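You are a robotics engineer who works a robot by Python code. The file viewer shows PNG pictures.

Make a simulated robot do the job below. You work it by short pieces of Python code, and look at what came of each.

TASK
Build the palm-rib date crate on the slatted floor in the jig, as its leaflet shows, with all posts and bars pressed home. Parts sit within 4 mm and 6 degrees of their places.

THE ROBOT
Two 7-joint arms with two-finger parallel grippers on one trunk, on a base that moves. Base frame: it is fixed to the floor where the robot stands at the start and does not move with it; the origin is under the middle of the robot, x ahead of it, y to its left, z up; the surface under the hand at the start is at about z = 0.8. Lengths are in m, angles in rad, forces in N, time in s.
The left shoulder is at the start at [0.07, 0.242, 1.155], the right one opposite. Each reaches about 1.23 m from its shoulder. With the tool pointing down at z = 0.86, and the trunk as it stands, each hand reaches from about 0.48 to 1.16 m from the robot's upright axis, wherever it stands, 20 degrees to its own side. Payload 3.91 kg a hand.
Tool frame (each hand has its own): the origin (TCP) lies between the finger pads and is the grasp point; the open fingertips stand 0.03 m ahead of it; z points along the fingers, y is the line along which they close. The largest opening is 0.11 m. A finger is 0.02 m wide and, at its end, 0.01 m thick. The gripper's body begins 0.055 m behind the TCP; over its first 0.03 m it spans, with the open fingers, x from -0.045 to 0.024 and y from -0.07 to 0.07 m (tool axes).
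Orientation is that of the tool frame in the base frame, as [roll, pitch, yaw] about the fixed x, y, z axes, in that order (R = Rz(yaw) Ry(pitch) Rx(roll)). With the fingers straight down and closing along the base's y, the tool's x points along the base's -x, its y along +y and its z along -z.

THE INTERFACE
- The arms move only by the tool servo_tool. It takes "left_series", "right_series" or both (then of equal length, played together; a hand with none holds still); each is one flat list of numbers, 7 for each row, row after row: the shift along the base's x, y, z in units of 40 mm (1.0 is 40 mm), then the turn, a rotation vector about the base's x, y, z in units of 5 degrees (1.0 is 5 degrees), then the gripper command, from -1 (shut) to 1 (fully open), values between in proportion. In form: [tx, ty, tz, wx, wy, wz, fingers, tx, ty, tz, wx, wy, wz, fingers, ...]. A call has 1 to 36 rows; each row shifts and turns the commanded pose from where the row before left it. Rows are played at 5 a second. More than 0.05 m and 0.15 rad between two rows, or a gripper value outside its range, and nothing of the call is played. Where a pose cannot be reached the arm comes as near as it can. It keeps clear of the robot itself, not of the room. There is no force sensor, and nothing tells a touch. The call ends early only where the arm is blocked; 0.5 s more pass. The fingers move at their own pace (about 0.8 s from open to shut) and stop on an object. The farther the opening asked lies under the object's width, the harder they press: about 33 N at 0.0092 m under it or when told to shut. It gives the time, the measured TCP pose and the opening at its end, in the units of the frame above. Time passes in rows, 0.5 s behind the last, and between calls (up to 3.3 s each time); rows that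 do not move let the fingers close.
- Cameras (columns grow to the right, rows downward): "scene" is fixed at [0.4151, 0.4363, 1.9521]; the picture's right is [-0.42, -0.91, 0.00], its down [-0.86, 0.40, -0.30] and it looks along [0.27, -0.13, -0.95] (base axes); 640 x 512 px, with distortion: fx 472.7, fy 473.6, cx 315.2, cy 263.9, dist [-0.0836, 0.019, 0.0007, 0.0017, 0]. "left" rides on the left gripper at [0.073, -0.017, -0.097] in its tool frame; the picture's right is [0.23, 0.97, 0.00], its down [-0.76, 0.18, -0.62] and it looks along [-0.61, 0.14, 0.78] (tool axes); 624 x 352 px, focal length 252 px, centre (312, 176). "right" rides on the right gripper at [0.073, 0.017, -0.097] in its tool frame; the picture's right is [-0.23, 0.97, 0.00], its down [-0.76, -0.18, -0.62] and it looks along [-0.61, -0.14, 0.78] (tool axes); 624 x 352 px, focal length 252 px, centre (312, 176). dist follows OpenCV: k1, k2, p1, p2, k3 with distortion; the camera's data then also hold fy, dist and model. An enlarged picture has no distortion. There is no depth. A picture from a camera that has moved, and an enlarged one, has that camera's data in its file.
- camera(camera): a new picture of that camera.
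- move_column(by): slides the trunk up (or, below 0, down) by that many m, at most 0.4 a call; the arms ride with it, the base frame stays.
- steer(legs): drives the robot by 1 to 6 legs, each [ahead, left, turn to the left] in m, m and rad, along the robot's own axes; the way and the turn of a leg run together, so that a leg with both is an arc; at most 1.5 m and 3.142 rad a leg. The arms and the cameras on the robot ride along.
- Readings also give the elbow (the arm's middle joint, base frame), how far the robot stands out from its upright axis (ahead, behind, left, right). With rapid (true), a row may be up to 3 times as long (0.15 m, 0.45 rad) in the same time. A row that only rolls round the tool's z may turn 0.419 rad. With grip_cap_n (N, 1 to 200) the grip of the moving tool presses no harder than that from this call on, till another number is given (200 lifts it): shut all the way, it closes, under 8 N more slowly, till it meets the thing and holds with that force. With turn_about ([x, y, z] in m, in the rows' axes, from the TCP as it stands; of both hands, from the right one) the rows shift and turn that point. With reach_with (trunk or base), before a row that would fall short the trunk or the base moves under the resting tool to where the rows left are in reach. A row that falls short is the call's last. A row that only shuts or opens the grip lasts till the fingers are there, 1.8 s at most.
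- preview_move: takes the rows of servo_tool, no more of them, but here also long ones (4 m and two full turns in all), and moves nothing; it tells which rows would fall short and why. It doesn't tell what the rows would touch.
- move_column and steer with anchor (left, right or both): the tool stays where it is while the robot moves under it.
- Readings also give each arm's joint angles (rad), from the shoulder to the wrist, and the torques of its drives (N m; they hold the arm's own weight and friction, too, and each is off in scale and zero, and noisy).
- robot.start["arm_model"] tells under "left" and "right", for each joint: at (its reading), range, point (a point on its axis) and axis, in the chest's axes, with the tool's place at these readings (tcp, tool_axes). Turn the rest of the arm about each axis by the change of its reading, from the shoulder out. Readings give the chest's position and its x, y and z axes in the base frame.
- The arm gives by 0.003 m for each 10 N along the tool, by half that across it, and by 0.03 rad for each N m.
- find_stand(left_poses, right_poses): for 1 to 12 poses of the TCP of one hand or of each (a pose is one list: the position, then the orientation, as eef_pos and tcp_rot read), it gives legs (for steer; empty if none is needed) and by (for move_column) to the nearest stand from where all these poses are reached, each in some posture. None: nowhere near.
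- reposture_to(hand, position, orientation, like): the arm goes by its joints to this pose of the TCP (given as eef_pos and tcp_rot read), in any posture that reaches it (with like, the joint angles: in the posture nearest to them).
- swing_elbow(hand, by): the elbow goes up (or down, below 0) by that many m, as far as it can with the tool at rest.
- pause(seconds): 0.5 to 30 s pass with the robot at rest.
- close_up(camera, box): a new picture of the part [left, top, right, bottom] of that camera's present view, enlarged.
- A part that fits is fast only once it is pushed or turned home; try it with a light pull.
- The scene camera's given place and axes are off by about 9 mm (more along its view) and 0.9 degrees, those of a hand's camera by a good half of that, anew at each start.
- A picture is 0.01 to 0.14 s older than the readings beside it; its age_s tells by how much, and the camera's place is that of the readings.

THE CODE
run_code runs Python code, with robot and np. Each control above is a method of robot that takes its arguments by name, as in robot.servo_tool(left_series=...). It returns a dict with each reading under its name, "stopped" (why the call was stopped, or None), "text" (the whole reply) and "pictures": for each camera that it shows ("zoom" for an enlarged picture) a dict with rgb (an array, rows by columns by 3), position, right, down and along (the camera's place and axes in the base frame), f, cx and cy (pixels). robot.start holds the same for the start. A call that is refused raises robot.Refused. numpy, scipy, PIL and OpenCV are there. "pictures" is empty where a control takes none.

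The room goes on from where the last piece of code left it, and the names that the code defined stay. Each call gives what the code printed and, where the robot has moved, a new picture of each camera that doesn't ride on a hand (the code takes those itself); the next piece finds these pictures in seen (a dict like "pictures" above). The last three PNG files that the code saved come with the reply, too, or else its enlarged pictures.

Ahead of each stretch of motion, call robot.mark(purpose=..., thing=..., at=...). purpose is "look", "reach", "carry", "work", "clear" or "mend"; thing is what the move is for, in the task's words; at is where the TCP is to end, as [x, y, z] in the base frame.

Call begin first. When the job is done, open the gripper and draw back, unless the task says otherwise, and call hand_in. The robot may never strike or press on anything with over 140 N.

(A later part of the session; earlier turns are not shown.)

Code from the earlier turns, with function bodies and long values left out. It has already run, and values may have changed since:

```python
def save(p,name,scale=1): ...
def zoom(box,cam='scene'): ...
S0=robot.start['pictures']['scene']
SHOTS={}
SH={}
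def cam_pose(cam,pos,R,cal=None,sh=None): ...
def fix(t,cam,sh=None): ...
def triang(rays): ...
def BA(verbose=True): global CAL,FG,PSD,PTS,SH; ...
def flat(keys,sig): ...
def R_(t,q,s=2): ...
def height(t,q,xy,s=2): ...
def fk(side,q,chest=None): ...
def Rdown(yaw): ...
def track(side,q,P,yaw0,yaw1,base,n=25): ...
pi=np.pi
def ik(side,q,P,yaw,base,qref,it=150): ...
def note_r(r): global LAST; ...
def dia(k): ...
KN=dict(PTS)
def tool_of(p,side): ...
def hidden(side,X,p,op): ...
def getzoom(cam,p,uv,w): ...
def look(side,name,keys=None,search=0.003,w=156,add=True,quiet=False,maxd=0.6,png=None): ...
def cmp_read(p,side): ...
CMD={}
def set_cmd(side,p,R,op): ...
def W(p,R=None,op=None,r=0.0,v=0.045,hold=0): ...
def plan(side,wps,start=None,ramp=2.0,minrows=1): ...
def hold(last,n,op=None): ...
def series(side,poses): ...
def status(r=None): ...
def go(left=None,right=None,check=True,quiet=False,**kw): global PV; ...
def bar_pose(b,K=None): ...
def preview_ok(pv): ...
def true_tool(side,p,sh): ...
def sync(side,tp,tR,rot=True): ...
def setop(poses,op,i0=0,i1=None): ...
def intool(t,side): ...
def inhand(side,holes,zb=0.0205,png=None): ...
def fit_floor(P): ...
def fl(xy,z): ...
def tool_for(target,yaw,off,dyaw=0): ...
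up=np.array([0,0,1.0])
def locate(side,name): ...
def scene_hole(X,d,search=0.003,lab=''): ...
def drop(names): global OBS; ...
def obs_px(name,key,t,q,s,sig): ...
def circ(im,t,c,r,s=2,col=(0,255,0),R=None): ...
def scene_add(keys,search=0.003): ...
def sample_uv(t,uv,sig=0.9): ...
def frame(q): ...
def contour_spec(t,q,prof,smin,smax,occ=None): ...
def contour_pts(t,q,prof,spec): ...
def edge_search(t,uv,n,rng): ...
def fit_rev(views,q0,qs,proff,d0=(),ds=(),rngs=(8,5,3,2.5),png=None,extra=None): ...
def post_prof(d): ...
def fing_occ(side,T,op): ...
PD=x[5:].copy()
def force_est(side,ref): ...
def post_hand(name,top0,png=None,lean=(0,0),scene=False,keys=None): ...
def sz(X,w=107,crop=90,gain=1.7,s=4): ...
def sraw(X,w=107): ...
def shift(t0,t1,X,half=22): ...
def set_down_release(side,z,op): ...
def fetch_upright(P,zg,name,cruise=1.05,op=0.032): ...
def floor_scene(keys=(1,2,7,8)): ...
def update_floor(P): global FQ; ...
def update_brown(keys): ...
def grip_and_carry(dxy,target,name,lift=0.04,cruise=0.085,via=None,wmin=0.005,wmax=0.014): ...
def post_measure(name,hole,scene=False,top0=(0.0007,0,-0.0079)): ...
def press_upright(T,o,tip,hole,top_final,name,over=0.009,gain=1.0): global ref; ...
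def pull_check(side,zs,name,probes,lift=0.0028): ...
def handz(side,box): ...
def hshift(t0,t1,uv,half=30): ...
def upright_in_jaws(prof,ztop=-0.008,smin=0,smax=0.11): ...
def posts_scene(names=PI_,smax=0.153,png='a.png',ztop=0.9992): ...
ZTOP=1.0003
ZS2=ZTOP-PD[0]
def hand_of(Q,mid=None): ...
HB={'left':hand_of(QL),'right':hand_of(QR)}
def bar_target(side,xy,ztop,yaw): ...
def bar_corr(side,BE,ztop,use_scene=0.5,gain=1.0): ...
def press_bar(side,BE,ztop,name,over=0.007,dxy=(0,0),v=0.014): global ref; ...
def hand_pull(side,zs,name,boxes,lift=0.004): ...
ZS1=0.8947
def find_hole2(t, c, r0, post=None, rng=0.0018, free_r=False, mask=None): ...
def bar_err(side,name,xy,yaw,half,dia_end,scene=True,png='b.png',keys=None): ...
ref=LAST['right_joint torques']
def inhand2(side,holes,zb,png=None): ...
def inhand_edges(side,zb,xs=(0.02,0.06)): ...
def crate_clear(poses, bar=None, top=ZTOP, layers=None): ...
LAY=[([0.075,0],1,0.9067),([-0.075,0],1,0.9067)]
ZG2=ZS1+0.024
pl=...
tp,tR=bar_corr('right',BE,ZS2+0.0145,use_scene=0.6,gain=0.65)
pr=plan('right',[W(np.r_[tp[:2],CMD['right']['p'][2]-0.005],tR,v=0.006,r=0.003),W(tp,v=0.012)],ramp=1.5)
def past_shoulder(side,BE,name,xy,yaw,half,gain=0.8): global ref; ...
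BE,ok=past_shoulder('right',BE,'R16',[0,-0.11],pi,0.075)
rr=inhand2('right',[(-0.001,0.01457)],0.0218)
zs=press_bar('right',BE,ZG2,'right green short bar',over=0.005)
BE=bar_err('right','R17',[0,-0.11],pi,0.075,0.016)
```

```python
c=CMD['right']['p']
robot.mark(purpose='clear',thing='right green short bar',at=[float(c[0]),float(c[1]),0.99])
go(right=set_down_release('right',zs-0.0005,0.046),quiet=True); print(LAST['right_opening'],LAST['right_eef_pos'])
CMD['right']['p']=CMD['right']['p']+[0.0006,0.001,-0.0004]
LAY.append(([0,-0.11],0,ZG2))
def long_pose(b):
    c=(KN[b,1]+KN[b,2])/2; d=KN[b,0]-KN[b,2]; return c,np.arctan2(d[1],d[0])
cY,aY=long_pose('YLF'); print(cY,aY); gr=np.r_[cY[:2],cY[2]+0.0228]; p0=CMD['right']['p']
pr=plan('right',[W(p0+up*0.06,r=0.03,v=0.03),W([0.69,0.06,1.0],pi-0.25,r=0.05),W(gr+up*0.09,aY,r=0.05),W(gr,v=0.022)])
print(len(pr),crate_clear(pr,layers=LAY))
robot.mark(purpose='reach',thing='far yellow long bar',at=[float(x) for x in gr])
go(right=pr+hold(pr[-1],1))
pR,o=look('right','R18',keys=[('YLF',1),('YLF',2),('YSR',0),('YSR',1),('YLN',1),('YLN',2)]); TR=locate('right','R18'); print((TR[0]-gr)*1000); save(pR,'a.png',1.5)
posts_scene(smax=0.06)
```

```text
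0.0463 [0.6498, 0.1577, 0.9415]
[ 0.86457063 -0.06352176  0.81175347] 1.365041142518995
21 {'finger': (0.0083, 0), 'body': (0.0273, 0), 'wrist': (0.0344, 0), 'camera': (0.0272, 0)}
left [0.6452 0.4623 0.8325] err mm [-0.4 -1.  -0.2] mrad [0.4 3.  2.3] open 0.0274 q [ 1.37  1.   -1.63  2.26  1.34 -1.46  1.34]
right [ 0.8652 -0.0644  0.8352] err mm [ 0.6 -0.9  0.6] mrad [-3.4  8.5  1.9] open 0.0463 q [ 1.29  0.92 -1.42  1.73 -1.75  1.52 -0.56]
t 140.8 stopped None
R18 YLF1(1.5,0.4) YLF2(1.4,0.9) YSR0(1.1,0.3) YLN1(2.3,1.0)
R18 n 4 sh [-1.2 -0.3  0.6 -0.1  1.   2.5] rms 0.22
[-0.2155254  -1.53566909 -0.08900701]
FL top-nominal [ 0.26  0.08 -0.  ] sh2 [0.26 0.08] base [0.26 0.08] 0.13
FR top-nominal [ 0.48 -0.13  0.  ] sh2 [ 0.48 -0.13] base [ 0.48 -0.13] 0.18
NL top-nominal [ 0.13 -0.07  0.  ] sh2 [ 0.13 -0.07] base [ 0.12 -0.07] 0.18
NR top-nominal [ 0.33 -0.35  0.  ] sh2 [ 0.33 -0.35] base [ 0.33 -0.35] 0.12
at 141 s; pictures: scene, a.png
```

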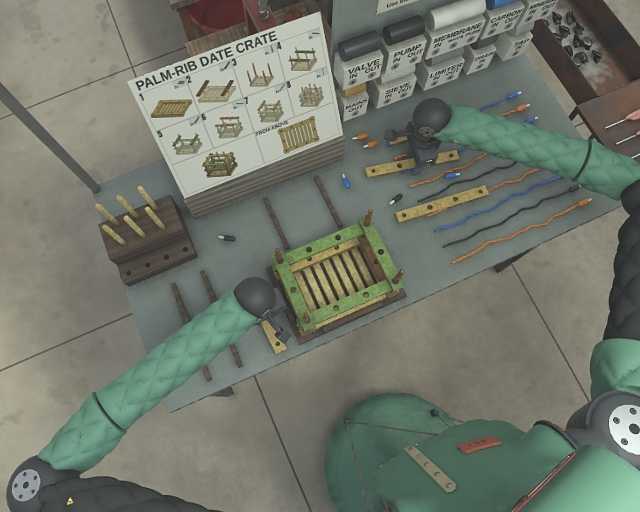

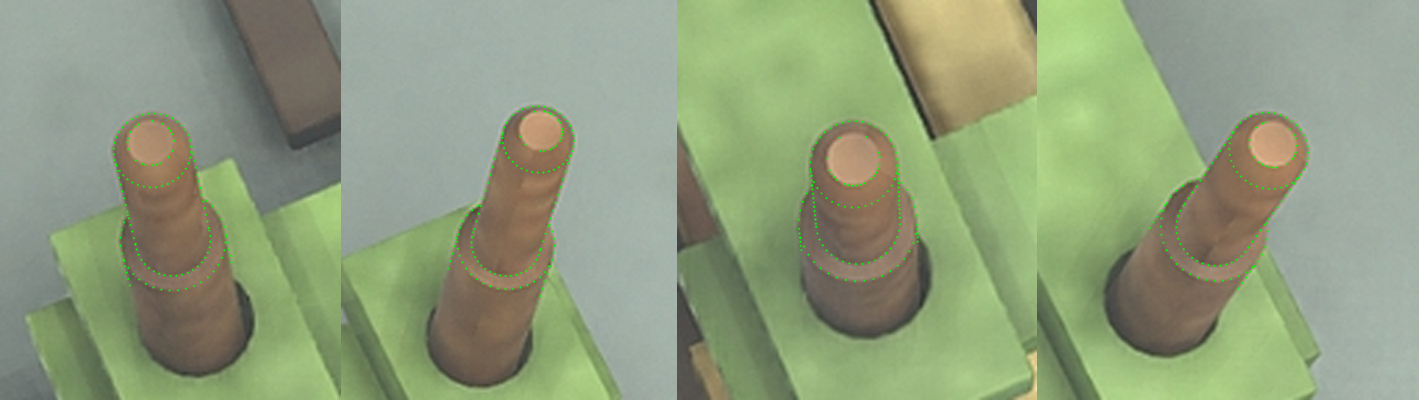

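```python
def grip_long(side,zb=0.0228):
    go(**{side:hold(CMD[side],1,0.0)},quiet=True); print('opening',LAST[side+'_opening']); assert 0.024<LAST[side+'_opening']<0.03
    Q=inhand(side,[(0.037,0.0145),(-0.037,0.0145)],zb=zb,png='c.png'); HB[side]=hand_of(Q); print(HB[side])
grip_long('right')
assert abs(HB['right']['c'][2]-0.0228)<0.002 and abs(HB['right']['c'][1])<0.001
for k in [k for k in KN if k[0]=='YLF']: KN.pop(k)
tp,tR=bar_target('right',[0.075,0],ZTOP+0.012+0.005,pi/2); p0=CMD['right']['p']
pr=plan('right',[W(p0+up*0.035,v=0.025),W([0.845,-0.02,1.08],r=0.09),W(tp+up*0.035,tR,r=0.03),W(tp,v=0.02)])
print(len(pr),crate_clear(pr[:-2],0.131,layers=LAY))
robot.mark(purpose='carry',thing='far yellow long bar',at=[float(tp[0]),float(tp[1]),float(ZS2+0.035)])
go(right=pr)
BE=bar_err('right','R19',[0.075,0],pi/2,0.11,0.0119)
```

```text
opening 0.0266
right holes [([0.0379, 0.0, 0.0228], 14.48, 0.05), ([-0.0362, -0.0001, 0.0228], 14.38, 0.06)]
 scaled [[0.038, 0.0, 0.0227], [-0.036, -0.0001, 0.0227]] dia [np.float64(14.46), np.float64(14.37)] yaw 0.0019
{'c': array([ 9.68204207e-04, -3.97933214e-05,  2.26545265e-02]), 'dy': np.float64(0.0018583808973345545)}
16 {'finger': (0.0427, 10), 'body': (0.1248, 12), 'wrist': (0.15, 12), 'camera': (0.1398, 12), 'bar': (0.0192, 12)}
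left [0.6443 0.4634 0.8317] err mm [-1.3  0.1 -1. ] mrad [0.4 3.  2.3] open 0.0274 q [ 1.37  0.99 -1.63  2.26  1.33 -1.47  1.34]
right [0.7288 0.2654 1.0391] err mm [ 1.7 -0.7 -0.9] mrad [-3.   0.6 -6. ] open 0.0266 q [ 1.57  0.51 -1.41  1.97 -1.52  1.71 -0.09]
t 145.8 stopped None
R19 F7(-1.5,0.0) F8(-1.4,-0.3)
R19 n 2 sh [ 0.7 -0.1 -0.6 -0.1 -1.4 -0.1] rms 0.24
 end [0.73   0.376  1.0173] hand-cam err [ 1.92 -1.06] scene [ 2.38 -0.93] e 0.06 n 68 True
 end [0.7273 0.156  1.0177] hand-cam err [ 1.2  -1.06] scene [ 0.89 -0.71] e 0.07 n 67 True
 true-cmd [ 1.5 -1.   0.2] [-2.1 -0.6 -3.3]
at 146 s; pictures: scene, c.png, b.png, a.png
```

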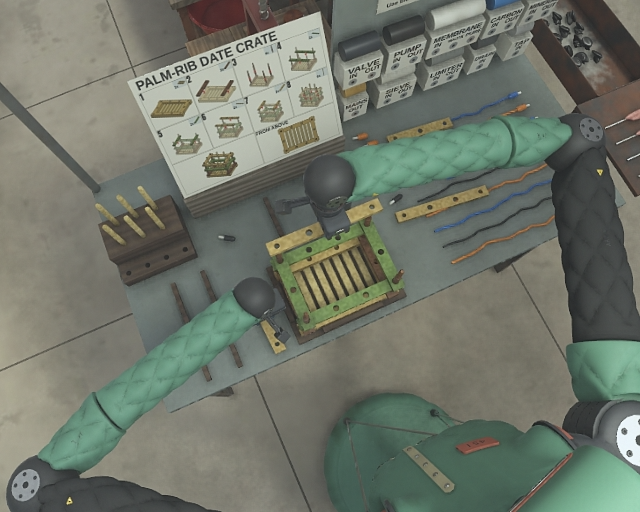

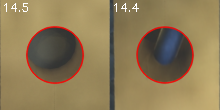

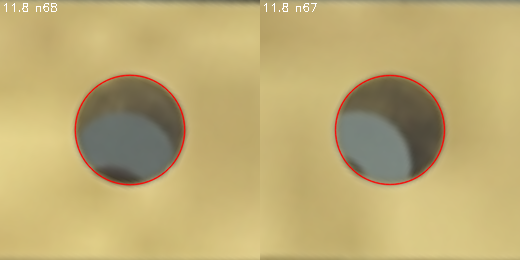

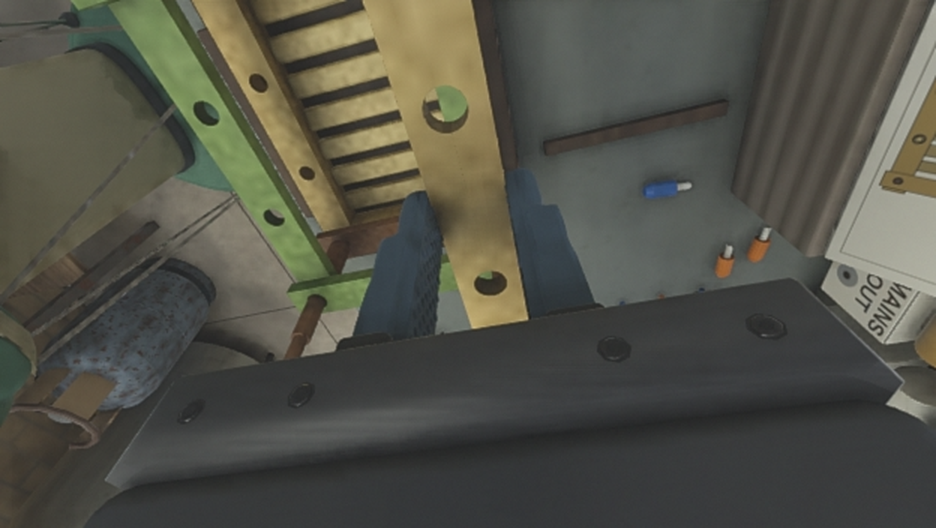

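```python
def onto_tops(side,BE,name,xy,yaw,half,gain=0.75):
    global ref
    tp,tR=bar_corr(side,BE,ZTOP+0.012-0.007,use_scene=0.7,gain=gain); ref=LAST[side+'_joint torques']
    a_=dict(p=np.r_[tp[:2],CMD[side]['p'][2]-0.001],R=tR,op=0.0)
    go(**{side:[a_]+plan(side,[W(tp,tR,v=0.004)],start=a_,ramp=1.0)}); print('F',force_est(side,ref))
    B=bar_err(side,name,xy,yaw,half,0.0118); dep=(ZTOP-(B['ztop']-0.012))*1000
    tilt=np.linalg.norm((B['T'][1][:,2]-BE['T'][1][:,2]))*1000; print('bar bottom below post tops mm',round(dep,1),'tilt change mrad',round(tilt,1))
    return B,dep>5.0 and tilt<7
BE,ok=onto_tops('right',BE,'R20',[0.075,0],pi/2,0.11)
assert ok
ZS2=ZS1+(PD[1]-PD[0]); ZY1=ZS2+0.012; ZY2=ZS2+0.024
m=-(BE['E'][0]+BE['E'][1])[:2]/2*0.5
zs=press_bar('right',BE,ZY1,'far yellow long bar',over=0.005,dxy=m,v=0.01)
BE=bar_err('right','R21',[0.075,0],pi/2,0.11,0.0118); print('bar top above seat mm',(BE['ztop']-ZY1)*1000)
inhand2('right',[(0.038,0.01445),(-0.036,0.01445)],0.0227)
```

```text
corr mm [-1.54  0.75] yaw mrad 5.7
left [0.6443 0.4633 0.8316] err mm [-1.3  0.  -1.1] mrad [0.4 3.  2.3] open 0.0274 q [ 1.37  0.99 -1.63  2.26  1.33 -1.47  1.34]
right [0.7266 0.266  1.0273] err mm [ 0.6 -0.7 -0.5] mrad [-3.  -0.6 -1.3] open 0.0266 q [ 1.56  0.51 -1.43  1.98 -1.53  1.7  -0.1 ]
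t 147.1 stopped None
F [-4.3 -3.3  3.3]
R20 F7(-0.5,0.8) F8(-0.4,0.9)
R20 n 2 sh [ 0.4 -0.6  0.1 -0.9 -0.4  0.3] rms 0.19
 end [0.7267 0.3771 1.0045] hand-cam err [-1.39 -0.01] scene [-0.42  0.14] e 0.05 n 68 True
 end [0.7256 0.1571 1.0052] hand-cam err [-0.51 -0.02] scene [-0.3   0.04] e 0.04 n 67 True
 true-cmd [ 0.2 -0.5 -0.2] [-2.9  0.4 -0.3]
bar bottom below post tops mm 7.4 tilt change mrad 1.3
left [0.6441 0.4635 0.8318] err mm [-1.5  0.2 -0.9] mrad [0.4 3.  2.3] open 0.0274 q [ 1.36  0.99 -1.63  2.26  1.33 -1.47  1.34]
right [0.7273 0.2648 0.9916] err mm [ 0.9 -1.9  4.5] mrad [-2.  -3.6 -0.2] open 0.0266 q [ 1.52  0.52 -1.46  1.99 -1.58  1.67 -0.1 ]
t 148.8 stopped None
F [ -3.6  -1.6 -15.9] z-seat mm -0.5
R21 F7(-0.6,-0.3) F8(-0.5,-0.2)
R21 n 2 sh [ 0.4  0.2 -0.   0.  -0.4 -0.3] rms 0.22
 end [0.7271 0.3758 0.9685] hand-cam err [-0.91 -1.26] scene [-0.17 -0.73] e 0.06 n 34 True
 end [0.7262 0.1558 0.9691] hand-cam err [ 0.11 -1.27] scene [ 0.56 -0.79] e 0.07 n 14 False
 true-cmd [ 0.2 -1.8  4.4] [-2.9 -2.5  0.3]
bar top above seat mm -0.4044327186315533
right hole [0.038  0.     0.0227] d 14.49 e 0.06 72 -> by size [0.0381 0.0001 0.0223]
right hole [-0.0361 -0.0001  0.0227] d 14.43 e 0.05 71 -> by size [-0.0363 -0.0001  0.0229]
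at 149 s; pictures: scene, b.png, a.png
```

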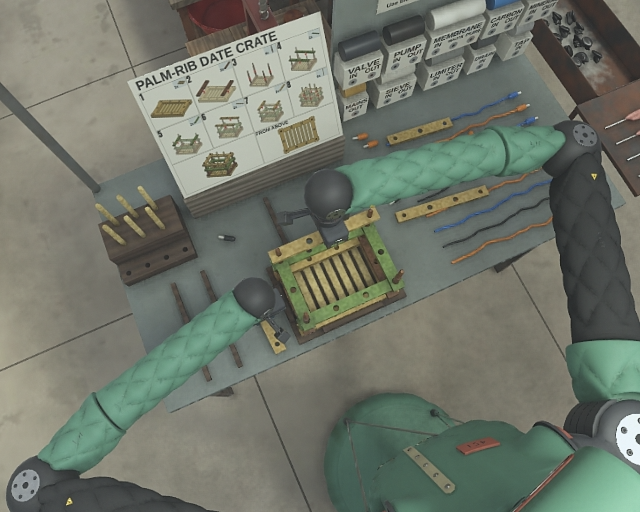

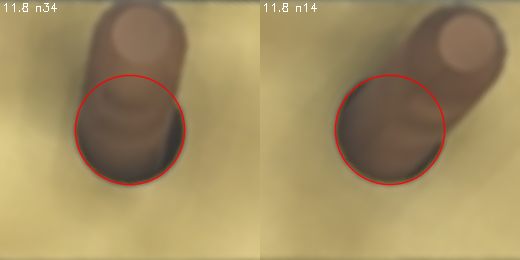

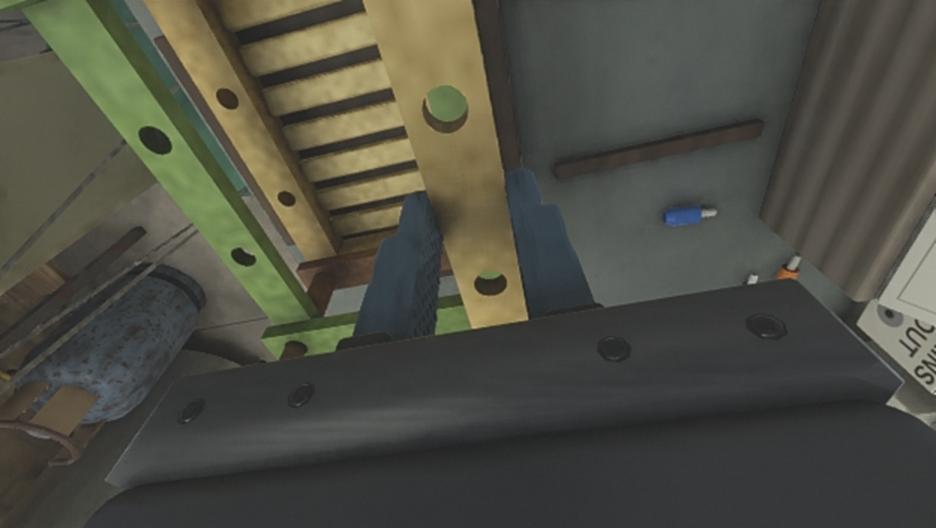

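```python
c=CMD['right']['p']
pr=plan('right',[W([c[0],c[1],zs-0.018],v=0.005)],ramp=1)
robot.mark(purpose='work',thing='far yellow long bar: press home',at=[float(c[0]),float(c[1]),float(zs)])
go(right=pr+hold(pr[-1],1)); print('F',force_est('right',ref),'z-seat mm',round((LAST['right_eef_pos'][2]-zs)*1000,1))
inhand2('right',[(0.038,0.01445),(-0.036,0.01445)],0.0227)
BE=bar_err('right','R22',[0.075,0],pi/2,0.11,0.0118,scene=False); print('bar top above seat mm',(BE['ztop']-ZY1)*1000)
B_,A_=hand_pull('right',zs,'far yellow long bar',[[140,110,244,169]],lift=0.0035)
```

```text
left [0.6441 0.4634 0.8313] err mm [-1.5  0.1 -1.4] mrad [0.4 3.  2.3] open 0.0274 q [ 1.36  0.99 -1.63  2.25  1.33 -1.47  1.33]
right [0.7282 0.266  0.9873] err mm [ 1.8 -0.7 13.2] mrad [ 2.  -4.6  0.7] open 0.0272 q [ 1.52  0.52 -1.46  1.98 -1.59  1.66 -0.11]
t 149.9 stopped None
F [  0.9   3.5 -42.6] z-seat mm -4.8
right hole [ 0.0367 -0.0004  0.0227] d 15.01 e 0.05 72 -> by size [0.038  0.0001 0.0181]
right hole [-0.0403 -0.0006  0.0227] d 15.02 e 0.05 70 -> by size [-0.0361 -0.0001  0.0181]
R22 F7(-0.1,0.4) F8(-0.0,0.3)
R22 n 2 sh [-0.  -0.3 -0.1 -0.3 -0.   0.1] rms 0.15
 end [0.7277 0.3766 0.965 ] hand-cam err [-0.39 -0.48] 
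 end [0.727  0.1566 0.965 ] hand-cam err [ 0.83 -0.49] 
 true-cmd [ 0.8 -1.1 13.5] [-0.1 -4.1  1.2]
bar top above seat mm -4.244564438392606
pull: rose mm 7.9 lag 0.4 F [ 2.6  2.1 -0.7]
at 151 s; pictures: scene, a.png, b.png
```

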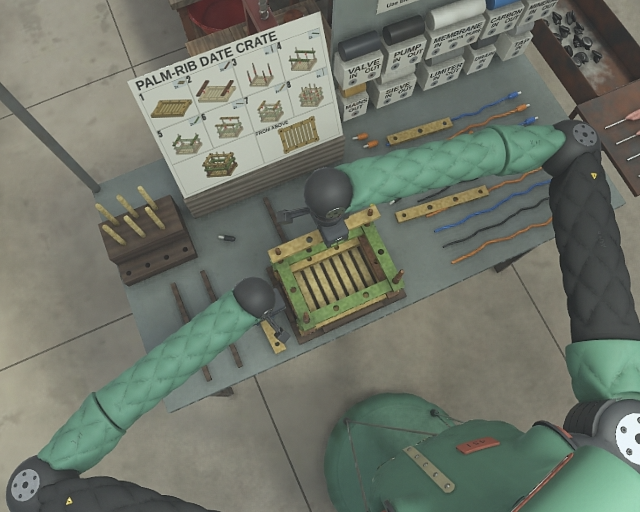

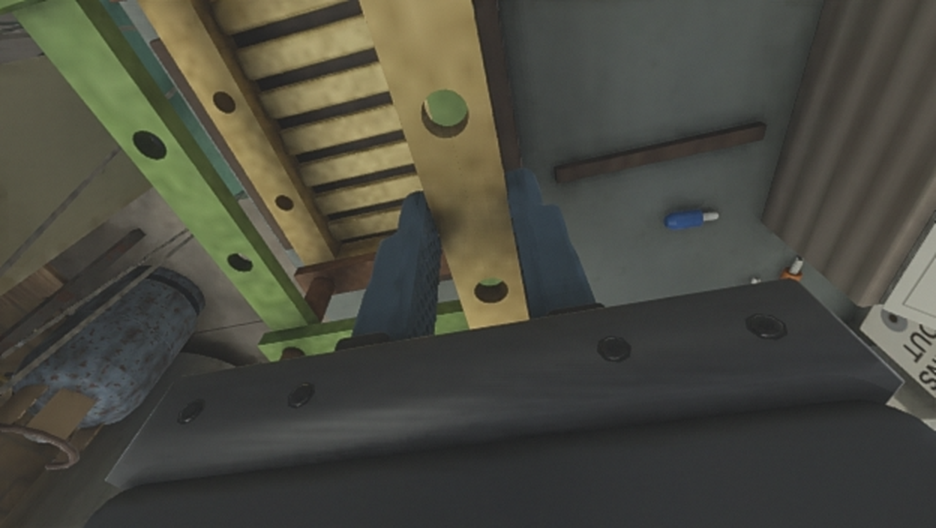

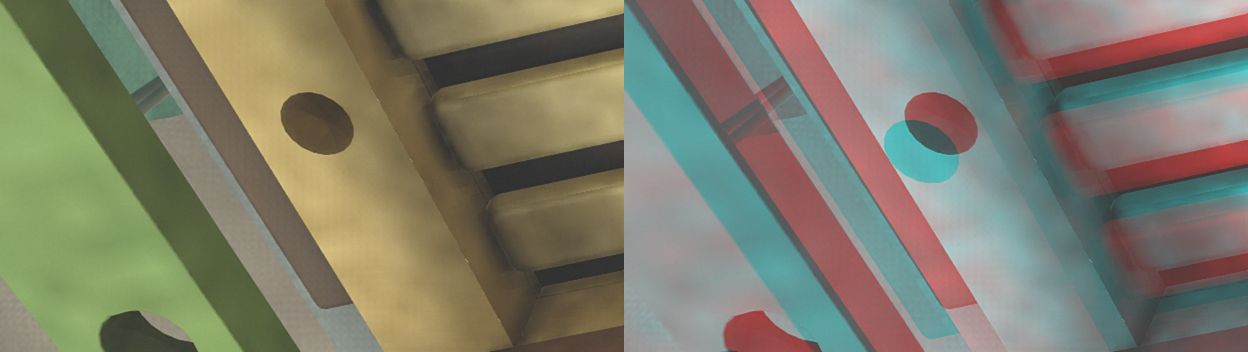

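```python
zs-=0.0046; c=CMD['right']['p']
robot.mark(purpose='work',thing='far yellow long bar: seat on the shoulders',at=[float(c[0]),float(c[1]),float(zs)])
pr=plan('right',[W([c[0]-0.0003,c[1]+0.0003,zs-0.002],v=0.005)],ramp=1)
go(right=pr+hold(pr[-1],1)+hold(pr[-1],1,0.046),quiet=True); print(LAST['right_opening'],LAST['right_eef_pos'],zs)
LAY.append(([0.075,0],1,ZY1))
cY,aY=long_pose('YLN'); print(cY,aY); gr=np.r_[cY[:2],cY[2]+0.0228]+[-0.0003,0.0007,0]; p0=CMD['right']['p']
pr=plan('right',[W(p0+up*0.085,r=0.03,v=0.035),W([0.728,0.06,1.06],r=0.05),W(gr+up*0.09,aY,r=0.05),W(gr,v=0.022)])
print(len(pr),crate_clear(pr,layers=LAY))
robot.mark(purpose='reach',thing='near yellow long bar',at=[float(x) for x in gr])
go(right=pr+hold(pr[-1],1))
pR,o=look('right','R23',keys=[('YLN',1),('YLN',2)]); TR=locate('right','R23'); print((TR[0]-gr)*1000); save(pR,'b.png',1.5)
posts_scene(smax=0.028)
```

```text
0.0461 [0.7265, 0.2663, 0.9858] 0.9875171985655241
[ 0.72794493 -0.08100102  0.81173984] 1.4619638173445961
17 {'finger': (0.008, 0), 'body': (0.0763, 0), 'wrist': (0.0941, 0), 'camera': (0.0745, 0)}
left [0.6451 0.4623 0.8329] err mm [-0.5 -1.   0.2] mrad [2.4 3.1 2.3] open 0.0274 q [ 1.37  0.99 -1.63  2.26  1.34 -1.47  1.33]
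right [ 0.7284 -0.0794  0.8372] err mm [0.8 0.9 2.7] mrad [0.3 2.6 6. ] open 0.0461 q [ 1.3   1.12 -1.49  2.06 -1.76  1.48 -0.52]
t 157.6 stopped None
R23 YLN1(-0.7,-0.2) YLN2(-0.5,0.6)
R23 n 2 sh [ 0.7  0.4  0.9 -0.5 -0.  -0.4] rms 0.41
[-0.35245991  0.23495731  1.88287881]
FL top-nominal [0.17 0.06 0.  ] sh2 [0.17 0.06] base [0.17 0.06] 0.17
FR top-nominal [ 0.51 -0.29  0.  ] sh2 [ 0.51 -0.29] base [ 0.51 -0.29] 0.12
NL top-nominal [ 0.14 -0.08  0.  ] sh2 [ 0.14 -0.08] base [ 0.14 -0.08] 0.16
NR top-nominal [ 0.32 -0.39  0.  ] sh2 [ 0.32 -0.39] base [ 0.32 -0.39] 0.1
at 158 s; pictures: scene, b.png, a.png
```

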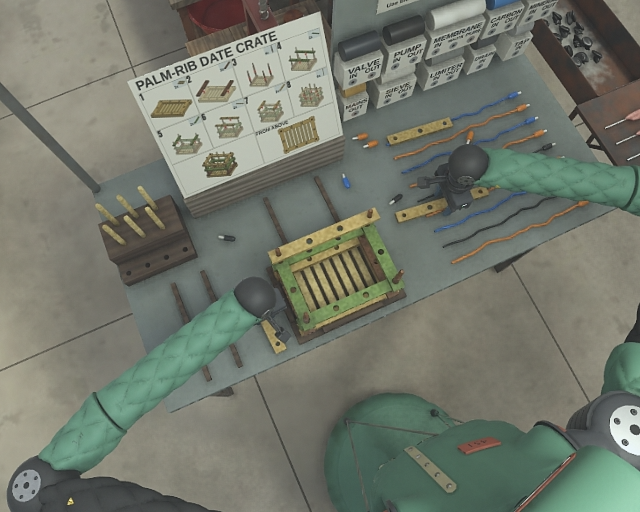

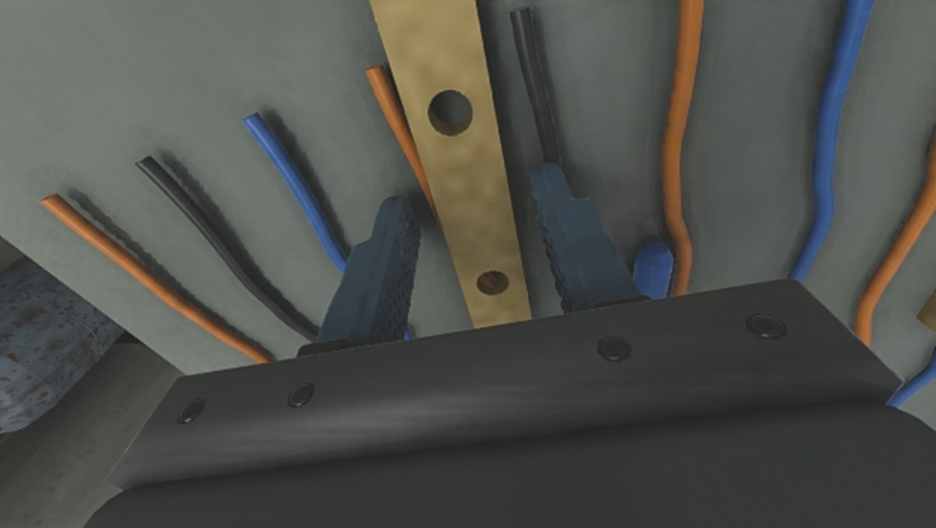

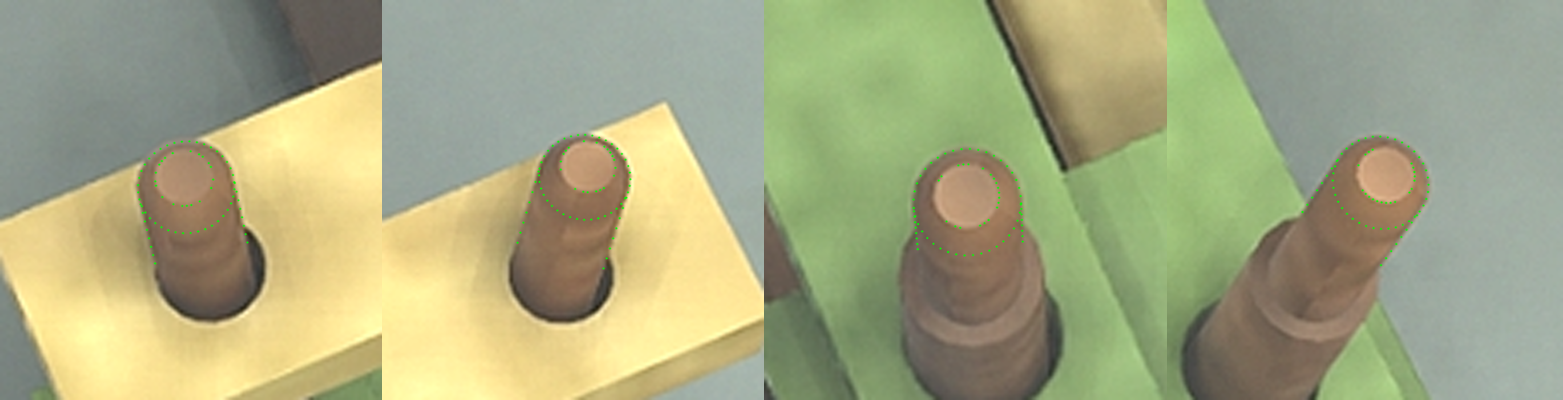

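```python
c=dict(CMD['right']); c['p']=c['p']-up*0.0015
go(right=[c]+hold(c,1,0.0),quiet=True); print('opening',LAST['right_opening']); assert 0.024<LAST['right_opening']<0.03
CMD['right']['p']=CMD['right']['p']+up*0.0012
Q=inhand2('right',[(0.037,0.01445),(-0.037,0.01445)],0.023,png='c.png')
Q=inhand('right',[(0.037,0.0145),(-0.037,0.0145)],zb=0.023); HB['right']=hand_of(Q); print(HB['right'])
assert abs(HB['right']['c'][2]-0.0228)<0.002 and abs(HB['right']['c'][1])<0.001
for k in [k for k in KN if k[0]=='YLN']: KN.pop(k)
tp,tR=bar_target('right',[-0.075,0],ZTOP+0.012+0.005,pi/2); p0=CMD['right']['p']; tp=tp+[-0.001,0,0]
pr=plan('right',[W(p0+up*0.035,v=0.025),W([0.705,-0.06,1.085],r=0.07),W(tp+up*0.035,tR,r=0.03),W(tp,v=0.02)])
cl=crate_clear(pr[:-2],0.131,layers=LAY); print(len(pr),cl); assert cl['bar'][0]>0.01
robot.mark(purpose='carry',thing='near yellow long bar',at=[float(tp[0]),float(tp[1]),float(ZS2+0.035)])
go(right=pr)
BE=bar_err('right','R24',[-0.075,0],pi/2,0.11,0.0118)
```

```text
opening 0.0266
right hole [ 0.0364 -0.0001  0.023 ] d 14.41 e 0.04 72 -> by size [ 0.0363 -0.0002  0.0234]
right hole [-0.0376  0.0001  0.023 ] d 14.42 e 0.06 50 -> by size [-0.0379  0.      0.0233]
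right holes [([0.0364, -0.0001, 0.023], 14.41, 0.04), ([-0.0376, 0.0001, 0.023], 14.39, 0.05)]
 scaled [[0.0365, -0.0001, 0.0229], [-0.0375, 0.0001, 0.0229]] dia [np.float64(14.4), np.float64(14.38)] yaw -0.0027
{'c': array([-5.19756514e-04, -6.48684186e-06,  2.28830670e-02]), 'dy': np.float64(-0.0027003899563668734)}
17 {'finger': (0.0437, 11), 'body': (0.1258, 13), 'wrist': (0.1508, 13), 'camera': (0.1129, 1), 'bar': (0.0195, 13)}
left [0.6443 0.4637 0.8322] err mm [-1.3  0.4 -0.5] mrad [0.4 3.  2.3] open 0.0274 q [ 1.37  0.99 -1.63  2.26  1.34 -1.47  1.34]
right [0.5757 0.2683 1.0395] err mm [-0.4 -0.6 -0.7] mrad [ 1.1  5.6 -1.4] open 0.0266 q [ 1.6   0.52 -1.41  2.28 -1.45  1.68  0.21]
t 163.1 stopped None
R24 F2(-0.6,0.8) BR_1(-0.5,1.3)
R24 n 2 sh [ 0.2 -0.5  0.7 -1.1 -0.3  0.5] rms 0.35
 end [0.5754 0.3775 1.0169] hand-cam err [-2.65 -0.92] scene [-2.37 -0.8 ] e 0.05 n 72 True
 end [0.5734 0.1575 1.0174] hand-cam err [-2.75 -0.92] scene [-3.37 -0.03] e 0.08 n 55 True
 true-cmd [-1.6 -0.9 -0.1] [-2.2  4.7 -0.4]
at 163 s; pictures: scene, c.png, b.png, a.png
```

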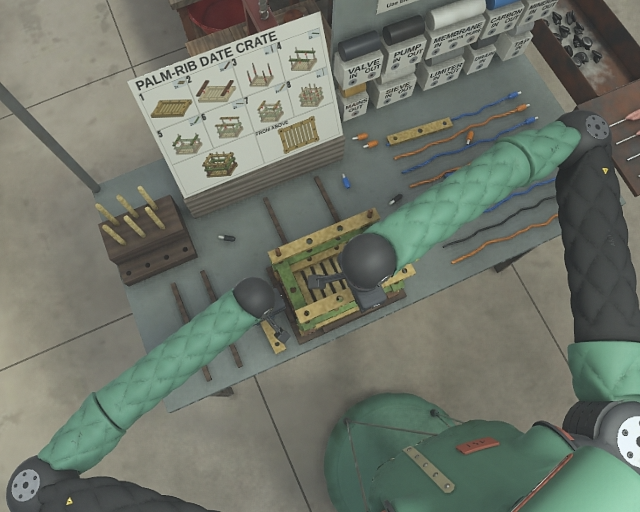

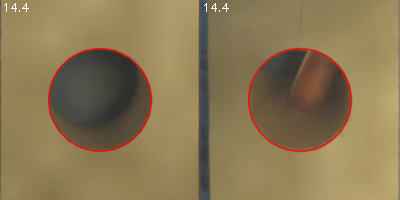

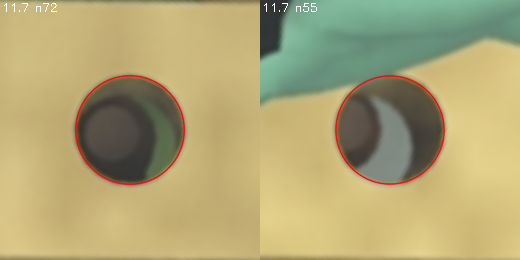

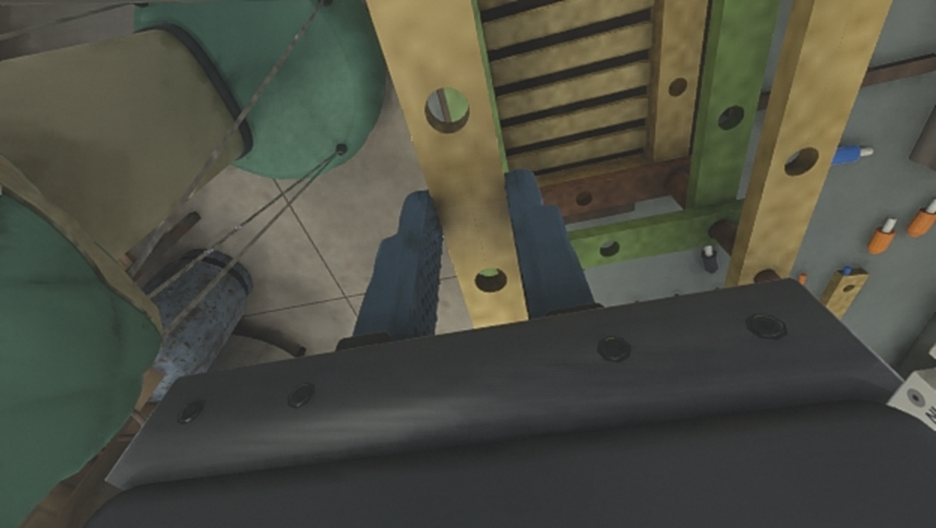

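```python
BE['ES'][1]=BE['ES'][1]+[0.0004,-0.0006,0]
BE,ok=onto_tops('right',BE,'R25',[-0.075,0],pi/2,0.11,gain=0.8)
Q=inhand2('right',[(0.0365,0.01445),(-0.0375,0.01445)],0.0229)
assert ok and abs(Q[0][2]-Q[1][2])<0.0012
m=-(BE['E'][0]+BE['E'][1])[:2]/2*0.4
zs=press_bar('right',BE,ZY1,'near yellow long bar',over=0.005,dxy=m,v=0.01)
BE=bar_err('right','R26',[-0.075,0],pi/2,0.11,0.0118); print('bar top above seat mm',(BE['ztop']-ZY1)*1000)
inhand2('right',[(0.0365,0.01445),(-0.0375,0.01445)],0.0229)
```

```text
corr mm [2.75 0.64] yaw mrad 2.0
left [0.6443 0.4637 0.8322] err mm [-1.3  0.4 -0.5] mrad [0.4 3.  2.3] open 0.0274 q [ 1.37  0.99 -1.63  2.26  1.34 -1.47  1.34]
right [0.5777 0.2691 1.0278] err mm [-0.6 -0.3 -0.5] mrad [-3.  -0.4 -0. ] open 0.0266 q [ 1.58  0.52 -1.43  2.28 -1.48  1.68  0.21]
t 164.5 stopped None
F [-0.5  0.6 -2.4]
R25 F2(-1.3,-1.9) BR_1(-1.4,-1.7)
R25 n 2 sh [ 1.   1.3 -0.   1.1 -0.8  1.8] rms 0.25
 end [0.5781 0.3782 1.005 ] hand-cam err [ 0.05 -0.2 ] scene [0.46 0.03] e 0.06 n 72 True
 end [0.5768 0.1582 1.0062] hand-cam err [ 0.66 -0.2 ] scene [0.1  0.72] e 0.06 n 52 True
 true-cmd [-0.9 -0.6  0.2] [-5.6 -0.7  1.2]
bar bottom below post tops mm 6.7 tilt change mrad 6.3
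right hole [0.0375 0.0005 0.0229] d 14.11 e 0.05 71 -> by size [0.0367 0.0001 0.0259]
right hole [-0.0345  0.0004  0.0229] d 14.02 e 0.05 68 -> by size [-0.0377 -0.0001  0.0267]
left [0.6439 0.4636 0.8322] err mm [-1.7  0.3 -0.5] mrad [0.5 1.  2.3] open 0.0274 q [ 1.37  0.99 -1.63  2.26  1.34 -1.47  1.33]
right [0.5787 0.2684 0.9962] err mm [ 0.5 -1.1  9.3] mrad [-3.  -1.6  1. ] open 0.0267 q [ 1.55  0.52 -1.47  2.28 -1.54  1.65  0.2 ]
t 166.2 stopped None
F [ -0.3  -1.3 -30.2] z-seat mm 4.3
R26 F2(-1.7,0.4) BR_1(-1.6,0.6)
R26 n 2 sh [ 1.2 -0.2  0.4 -0.4 -1.1  0.6] rms 0.15
 end [0.5781 0.3779 0.9725] hand-cam err [ 0.05 -0.45] scene [ 0.59 -0.23] e 0.10 n 19 False
 end [0.577  0.158  0.9734] hand-cam err [ 0.9  -0.45] scene [ 1.39 -0.38] e 0.34 n 12 False
 true-cmd [-0.7 -0.9  8.9] [-4.4 -3.1  2.2]
bar top above seat mm 3.753518386473642
right hole [0.0374 0.0003 0.0229] d 14.11 e 0.05 72 -> by size [ 0.0366 -0.      0.0258]
right hole [-0.0348  0.0004  0.0229] d 14.04 e 0.05 71 -> by size [-0.0378 -0.      0.0265]
at 166 s; pictures: scene, b.png, a.png
```

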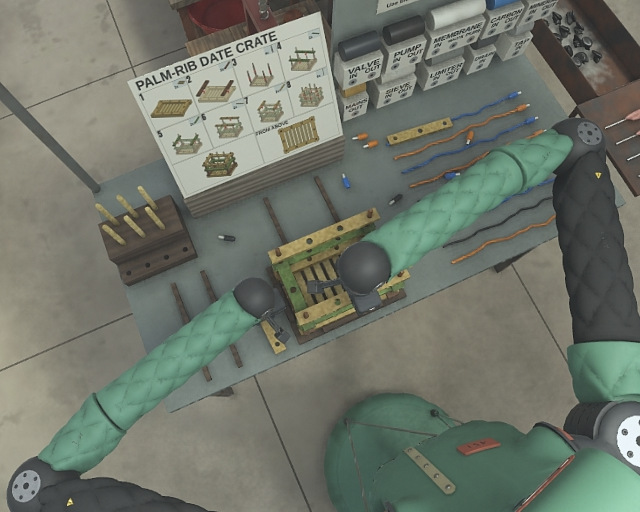

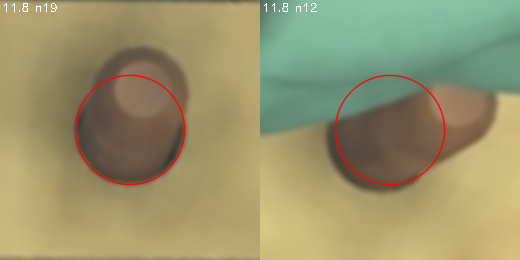

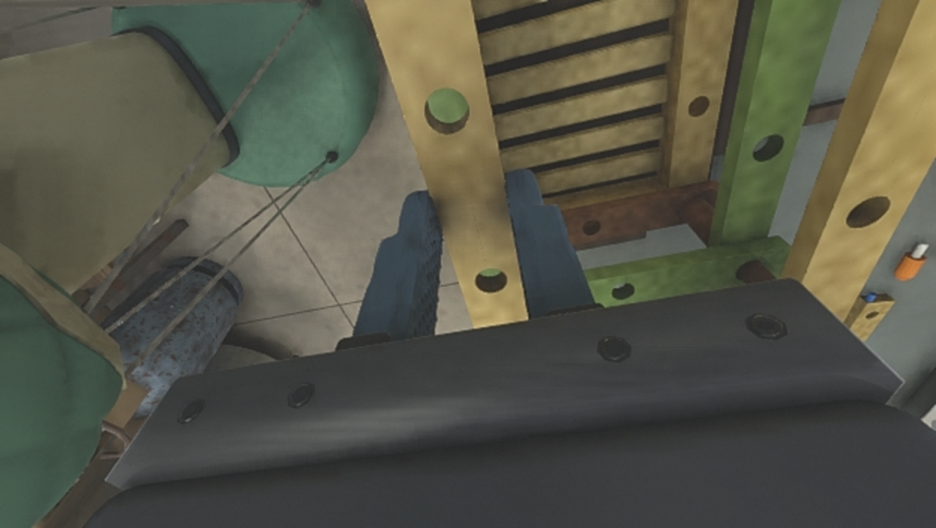

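```python
now=robot.camera(camera='scene')['pictures']['scene']
a=np.asarray(S0['rgb'])[70:290,330:630]; b=np.asarray(now['rgb'])[70:290,330:630]
save({'rgb':np.vstack([a,b])},'a.png',2.6)
z=zoom([330,60,490,188]); save(z,'b.png',2); zf=fix(z,'scene'); zbox=z
print(bar_pose('YSR'))
```

```text
(array([ 0.94480319, -0.13037194,  0.81165123]), np.float64(1.485262424853001), np.float64(-0.00048239103945360915), np.float64(0.1500032819563146))
at 166 s; pictures: a.png, b.png
```

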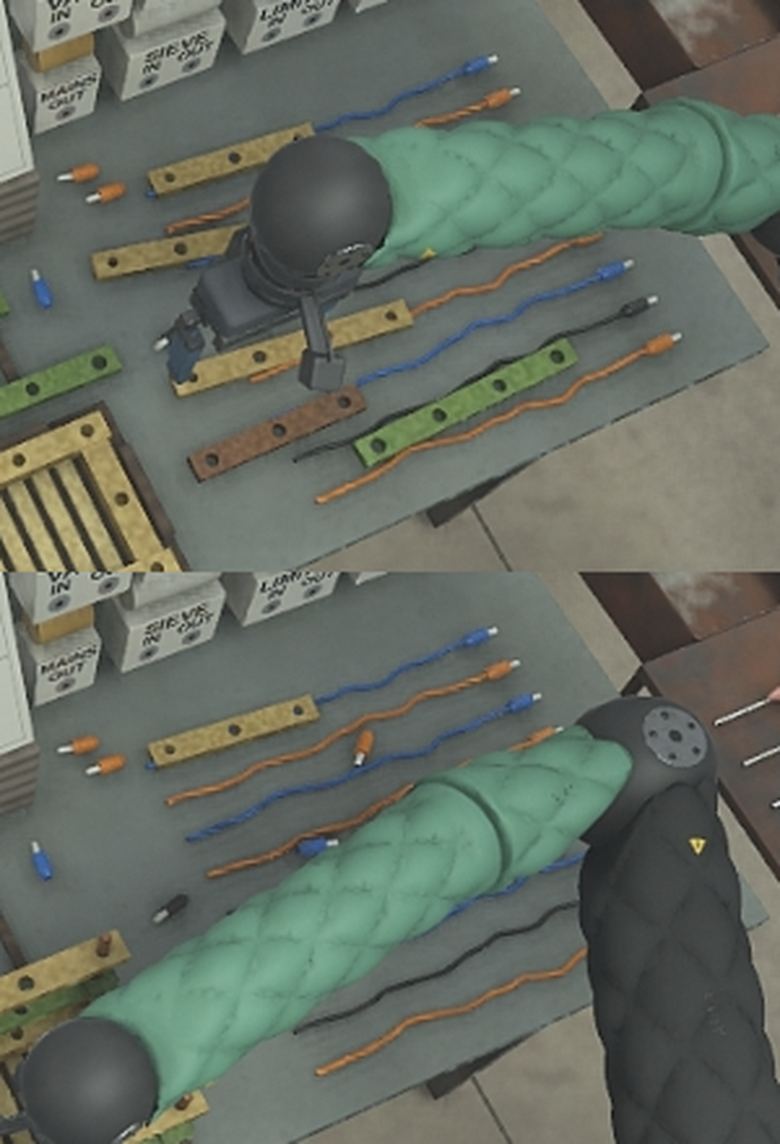

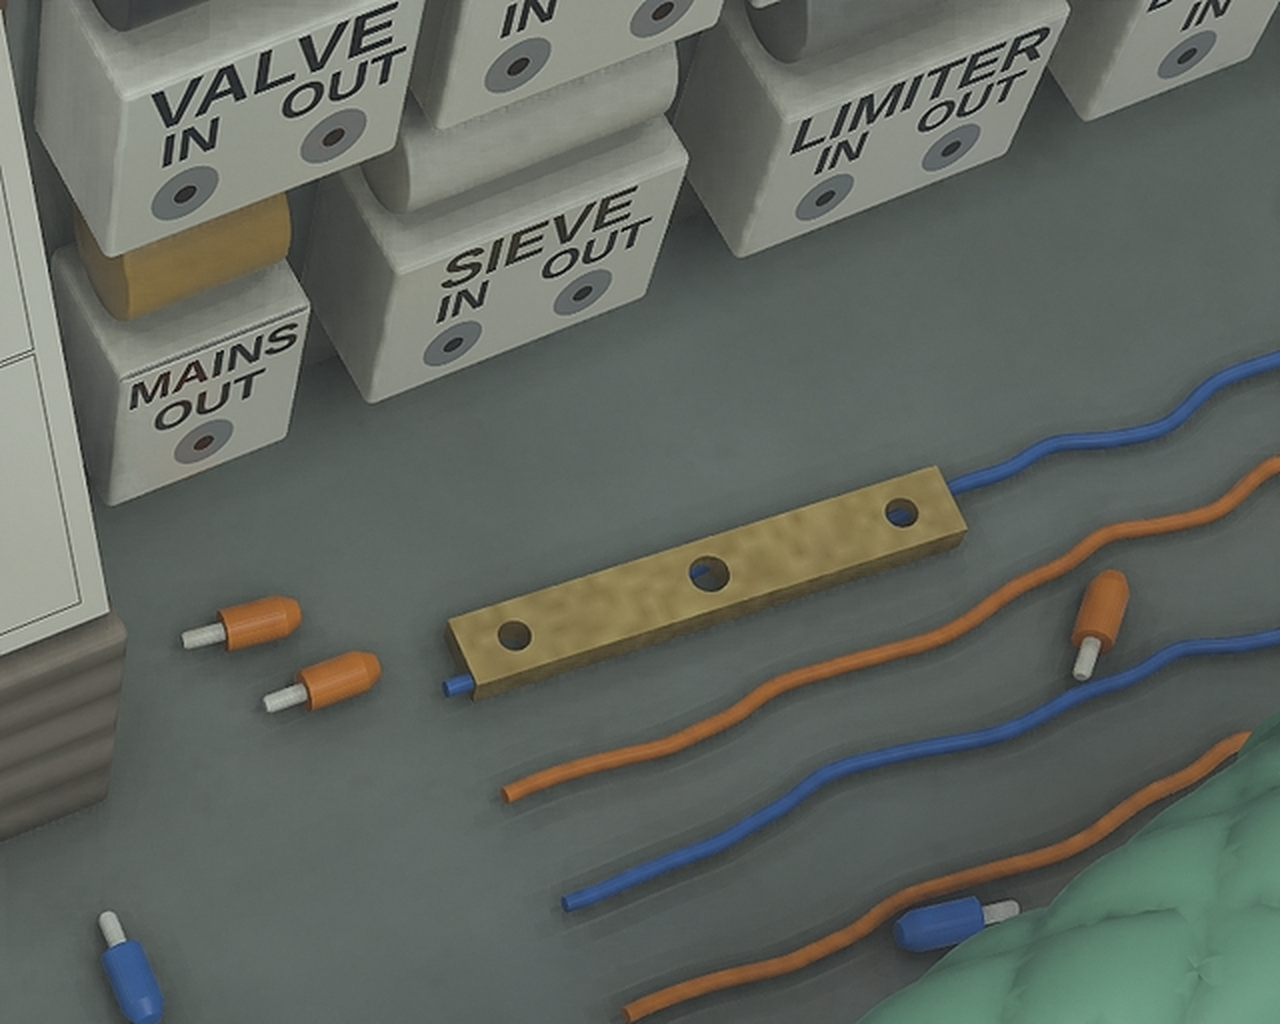

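```python
s=SHOTS['R19']; p_,R_m=cam_pose('right',s['pos'],s['R'],None,SH['R19']); d=R_m@np.r_[(np.array([846,275])/1.5-[312,176])/252.3,1]
port=triang([(p_,d/np.linalg.norm(d)),R_(zf,(203,442))]); print('MAINS port',port.round(3))
p,dd=R_(zf,(112,255)); print('upper box lower edge at that x',(p+dd*(port[0]-p[0])/dd[0]).round(3))
assert port[0]>1.03
c=CMD['right']['p']
robot.mark(purpose='clear',thing='near yellow long bar',at=[float(c[0]),float(c[1]),1.06])
go(right=set_down_release('right',zs+0.003,0.046),quiet=True); print(LAST['right_opening'],LAST['right_eef_pos'])
LAY.append(([-0.075,0],1,ZY1))
cY,aY,_,_=bar_pose('YSR'); gr=np.r_[cY[:2],cY[2]+0.0205]; p0=CMD['right']['p']
pr=plan('right',[W(p0+up*0.08,r=0.03,v=0.035),W([0.70,0.06,1.07],r=0.08),W(gr+up*0.10,aY,r=0.06),W(gr,v=0.022)])
tp,tR=bar_target('left',[0,0.11],ZTOP+0.012+0.006,pi); p0=CMD['left']['p']
pl=plan('left',[W(p0+up*0.035,v=0.022),W(np.r_[p0[0],p0[1]+0.003,1.09],r=0.035,v=0.035),W(tp+up*0.035,tR,r=0.03,v=0.03),W(tp,v=0.02)])
pl=hold(CMD['left'],2)+pl
print(len(pr),crate_clear(pr,layers=LAY)); print(len(pl),crate_clear(pl[:-3],0.096,layers=LAY))
n=max(len(pl),len(pr)); print([round(float(np.linalg.norm((a['p']-b['p'])[:2])),2) for a,b in zip(pl+hold(pl[-1],n-len(pl)),pr+hold(pr[-1],n-len(pr)))])
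robot.mark(purpose='carry',thing='left yellow short bar (the right hand reaches for the other)',at=[float(tp[0]),float(tp[1]),float(ZY2+0.02)])
go(left=pl,right=pr+hold(pr[-1],1))
rl=inhand2('left',[(-0.002,0.01445)],0.0201); inhand_edges('left',0.0201)
rr=inhand2('right',[(0.0,0.01445)],0.0205); save(robot.camera(camera='right')['pictures']['right'],'c.png',1.5)
BE=bar_err('left','L27',[0,0.11],pi,0.075,0.0118)
```

```text
MAINS port [1.031 0.034 0.875]
upper box lower edge at that x [1.031 0.078 0.999]
0.0459 [0.5796, 0.2689, 0.9942]
21 {'finger': (0.0091, 0), 'body': (0.0832, 0), 'wrist': (0.1012, 0), 'camera': (0.0838, 0)}
16 {'finger': (0.041, 3), 'body': (0.0141, 0), 'wrist': (0.0138, 0), 'camera': (0.0243, 2), 'bar': (0.0351, 11)}
[0.21, 0.21, 0.21, 0.24, 0.27, 0.31, 0.35, 0.39, 0.43, 0.46, 0.48, 0.49, 0.5, 0.52, 0.55, 0.58, 0.58, 0.59, 0.59, 0.59, 0.59]
left [0.6525 0.3776 1.0375] err mm [ 1.8 -0.1 -0.9] mrad [ 1.6 -1.   8.3] open 0.0274 q [ 1.64  0.83 -1.47  2.25  1.69 -1.66  1.43]
right [ 0.9449 -0.1305  0.8308] err mm [ 0.1 -0.1 -1.4] mrad [-3.9  1.9  4.7] open 0.0459 q [ 1.35  0.88 -1.48  1.48 -1.71  1.48 -0.88]
t 172.8 stopped None
left hole [-0.0024  0.0001  0.0201] d 14.61 e 0.08 64 -> by size [-0.0016 -0.0001  0.0188]
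  edge [14.   -0.59] 0.01
  edge [-13.92  -0.96] 0.05
left width at zb 27.92
right hole [0.0011 0.0006 0.0205] d 14.62 e 0.1 72 -> by size [0.0019 0.0007 0.0191]
L27 F1(-0.4,2.1) F2(-0.3,2.4)
L27 n 2 sh [ 0.1 -1.5  0.5 -1.7 -0.3 -1.1] rms 0.31
 end [0.5787 0.3779 1.0178] hand-cam err [ 0.65 -0.52] scene [ 0.34 -0.64] e 0.06 n 68 True
 end [0.7287 0.3778 1.018 ] hand-cam err [0.66 0.75] scene [0.66 0.75] e 1000.00 n 0 False
 true-cmd [ 0.6  0.1 -0.4] [ 1.6 -1.8  8.5]
at 173 s; pictures: scene, c.png, b.png, a.png
```

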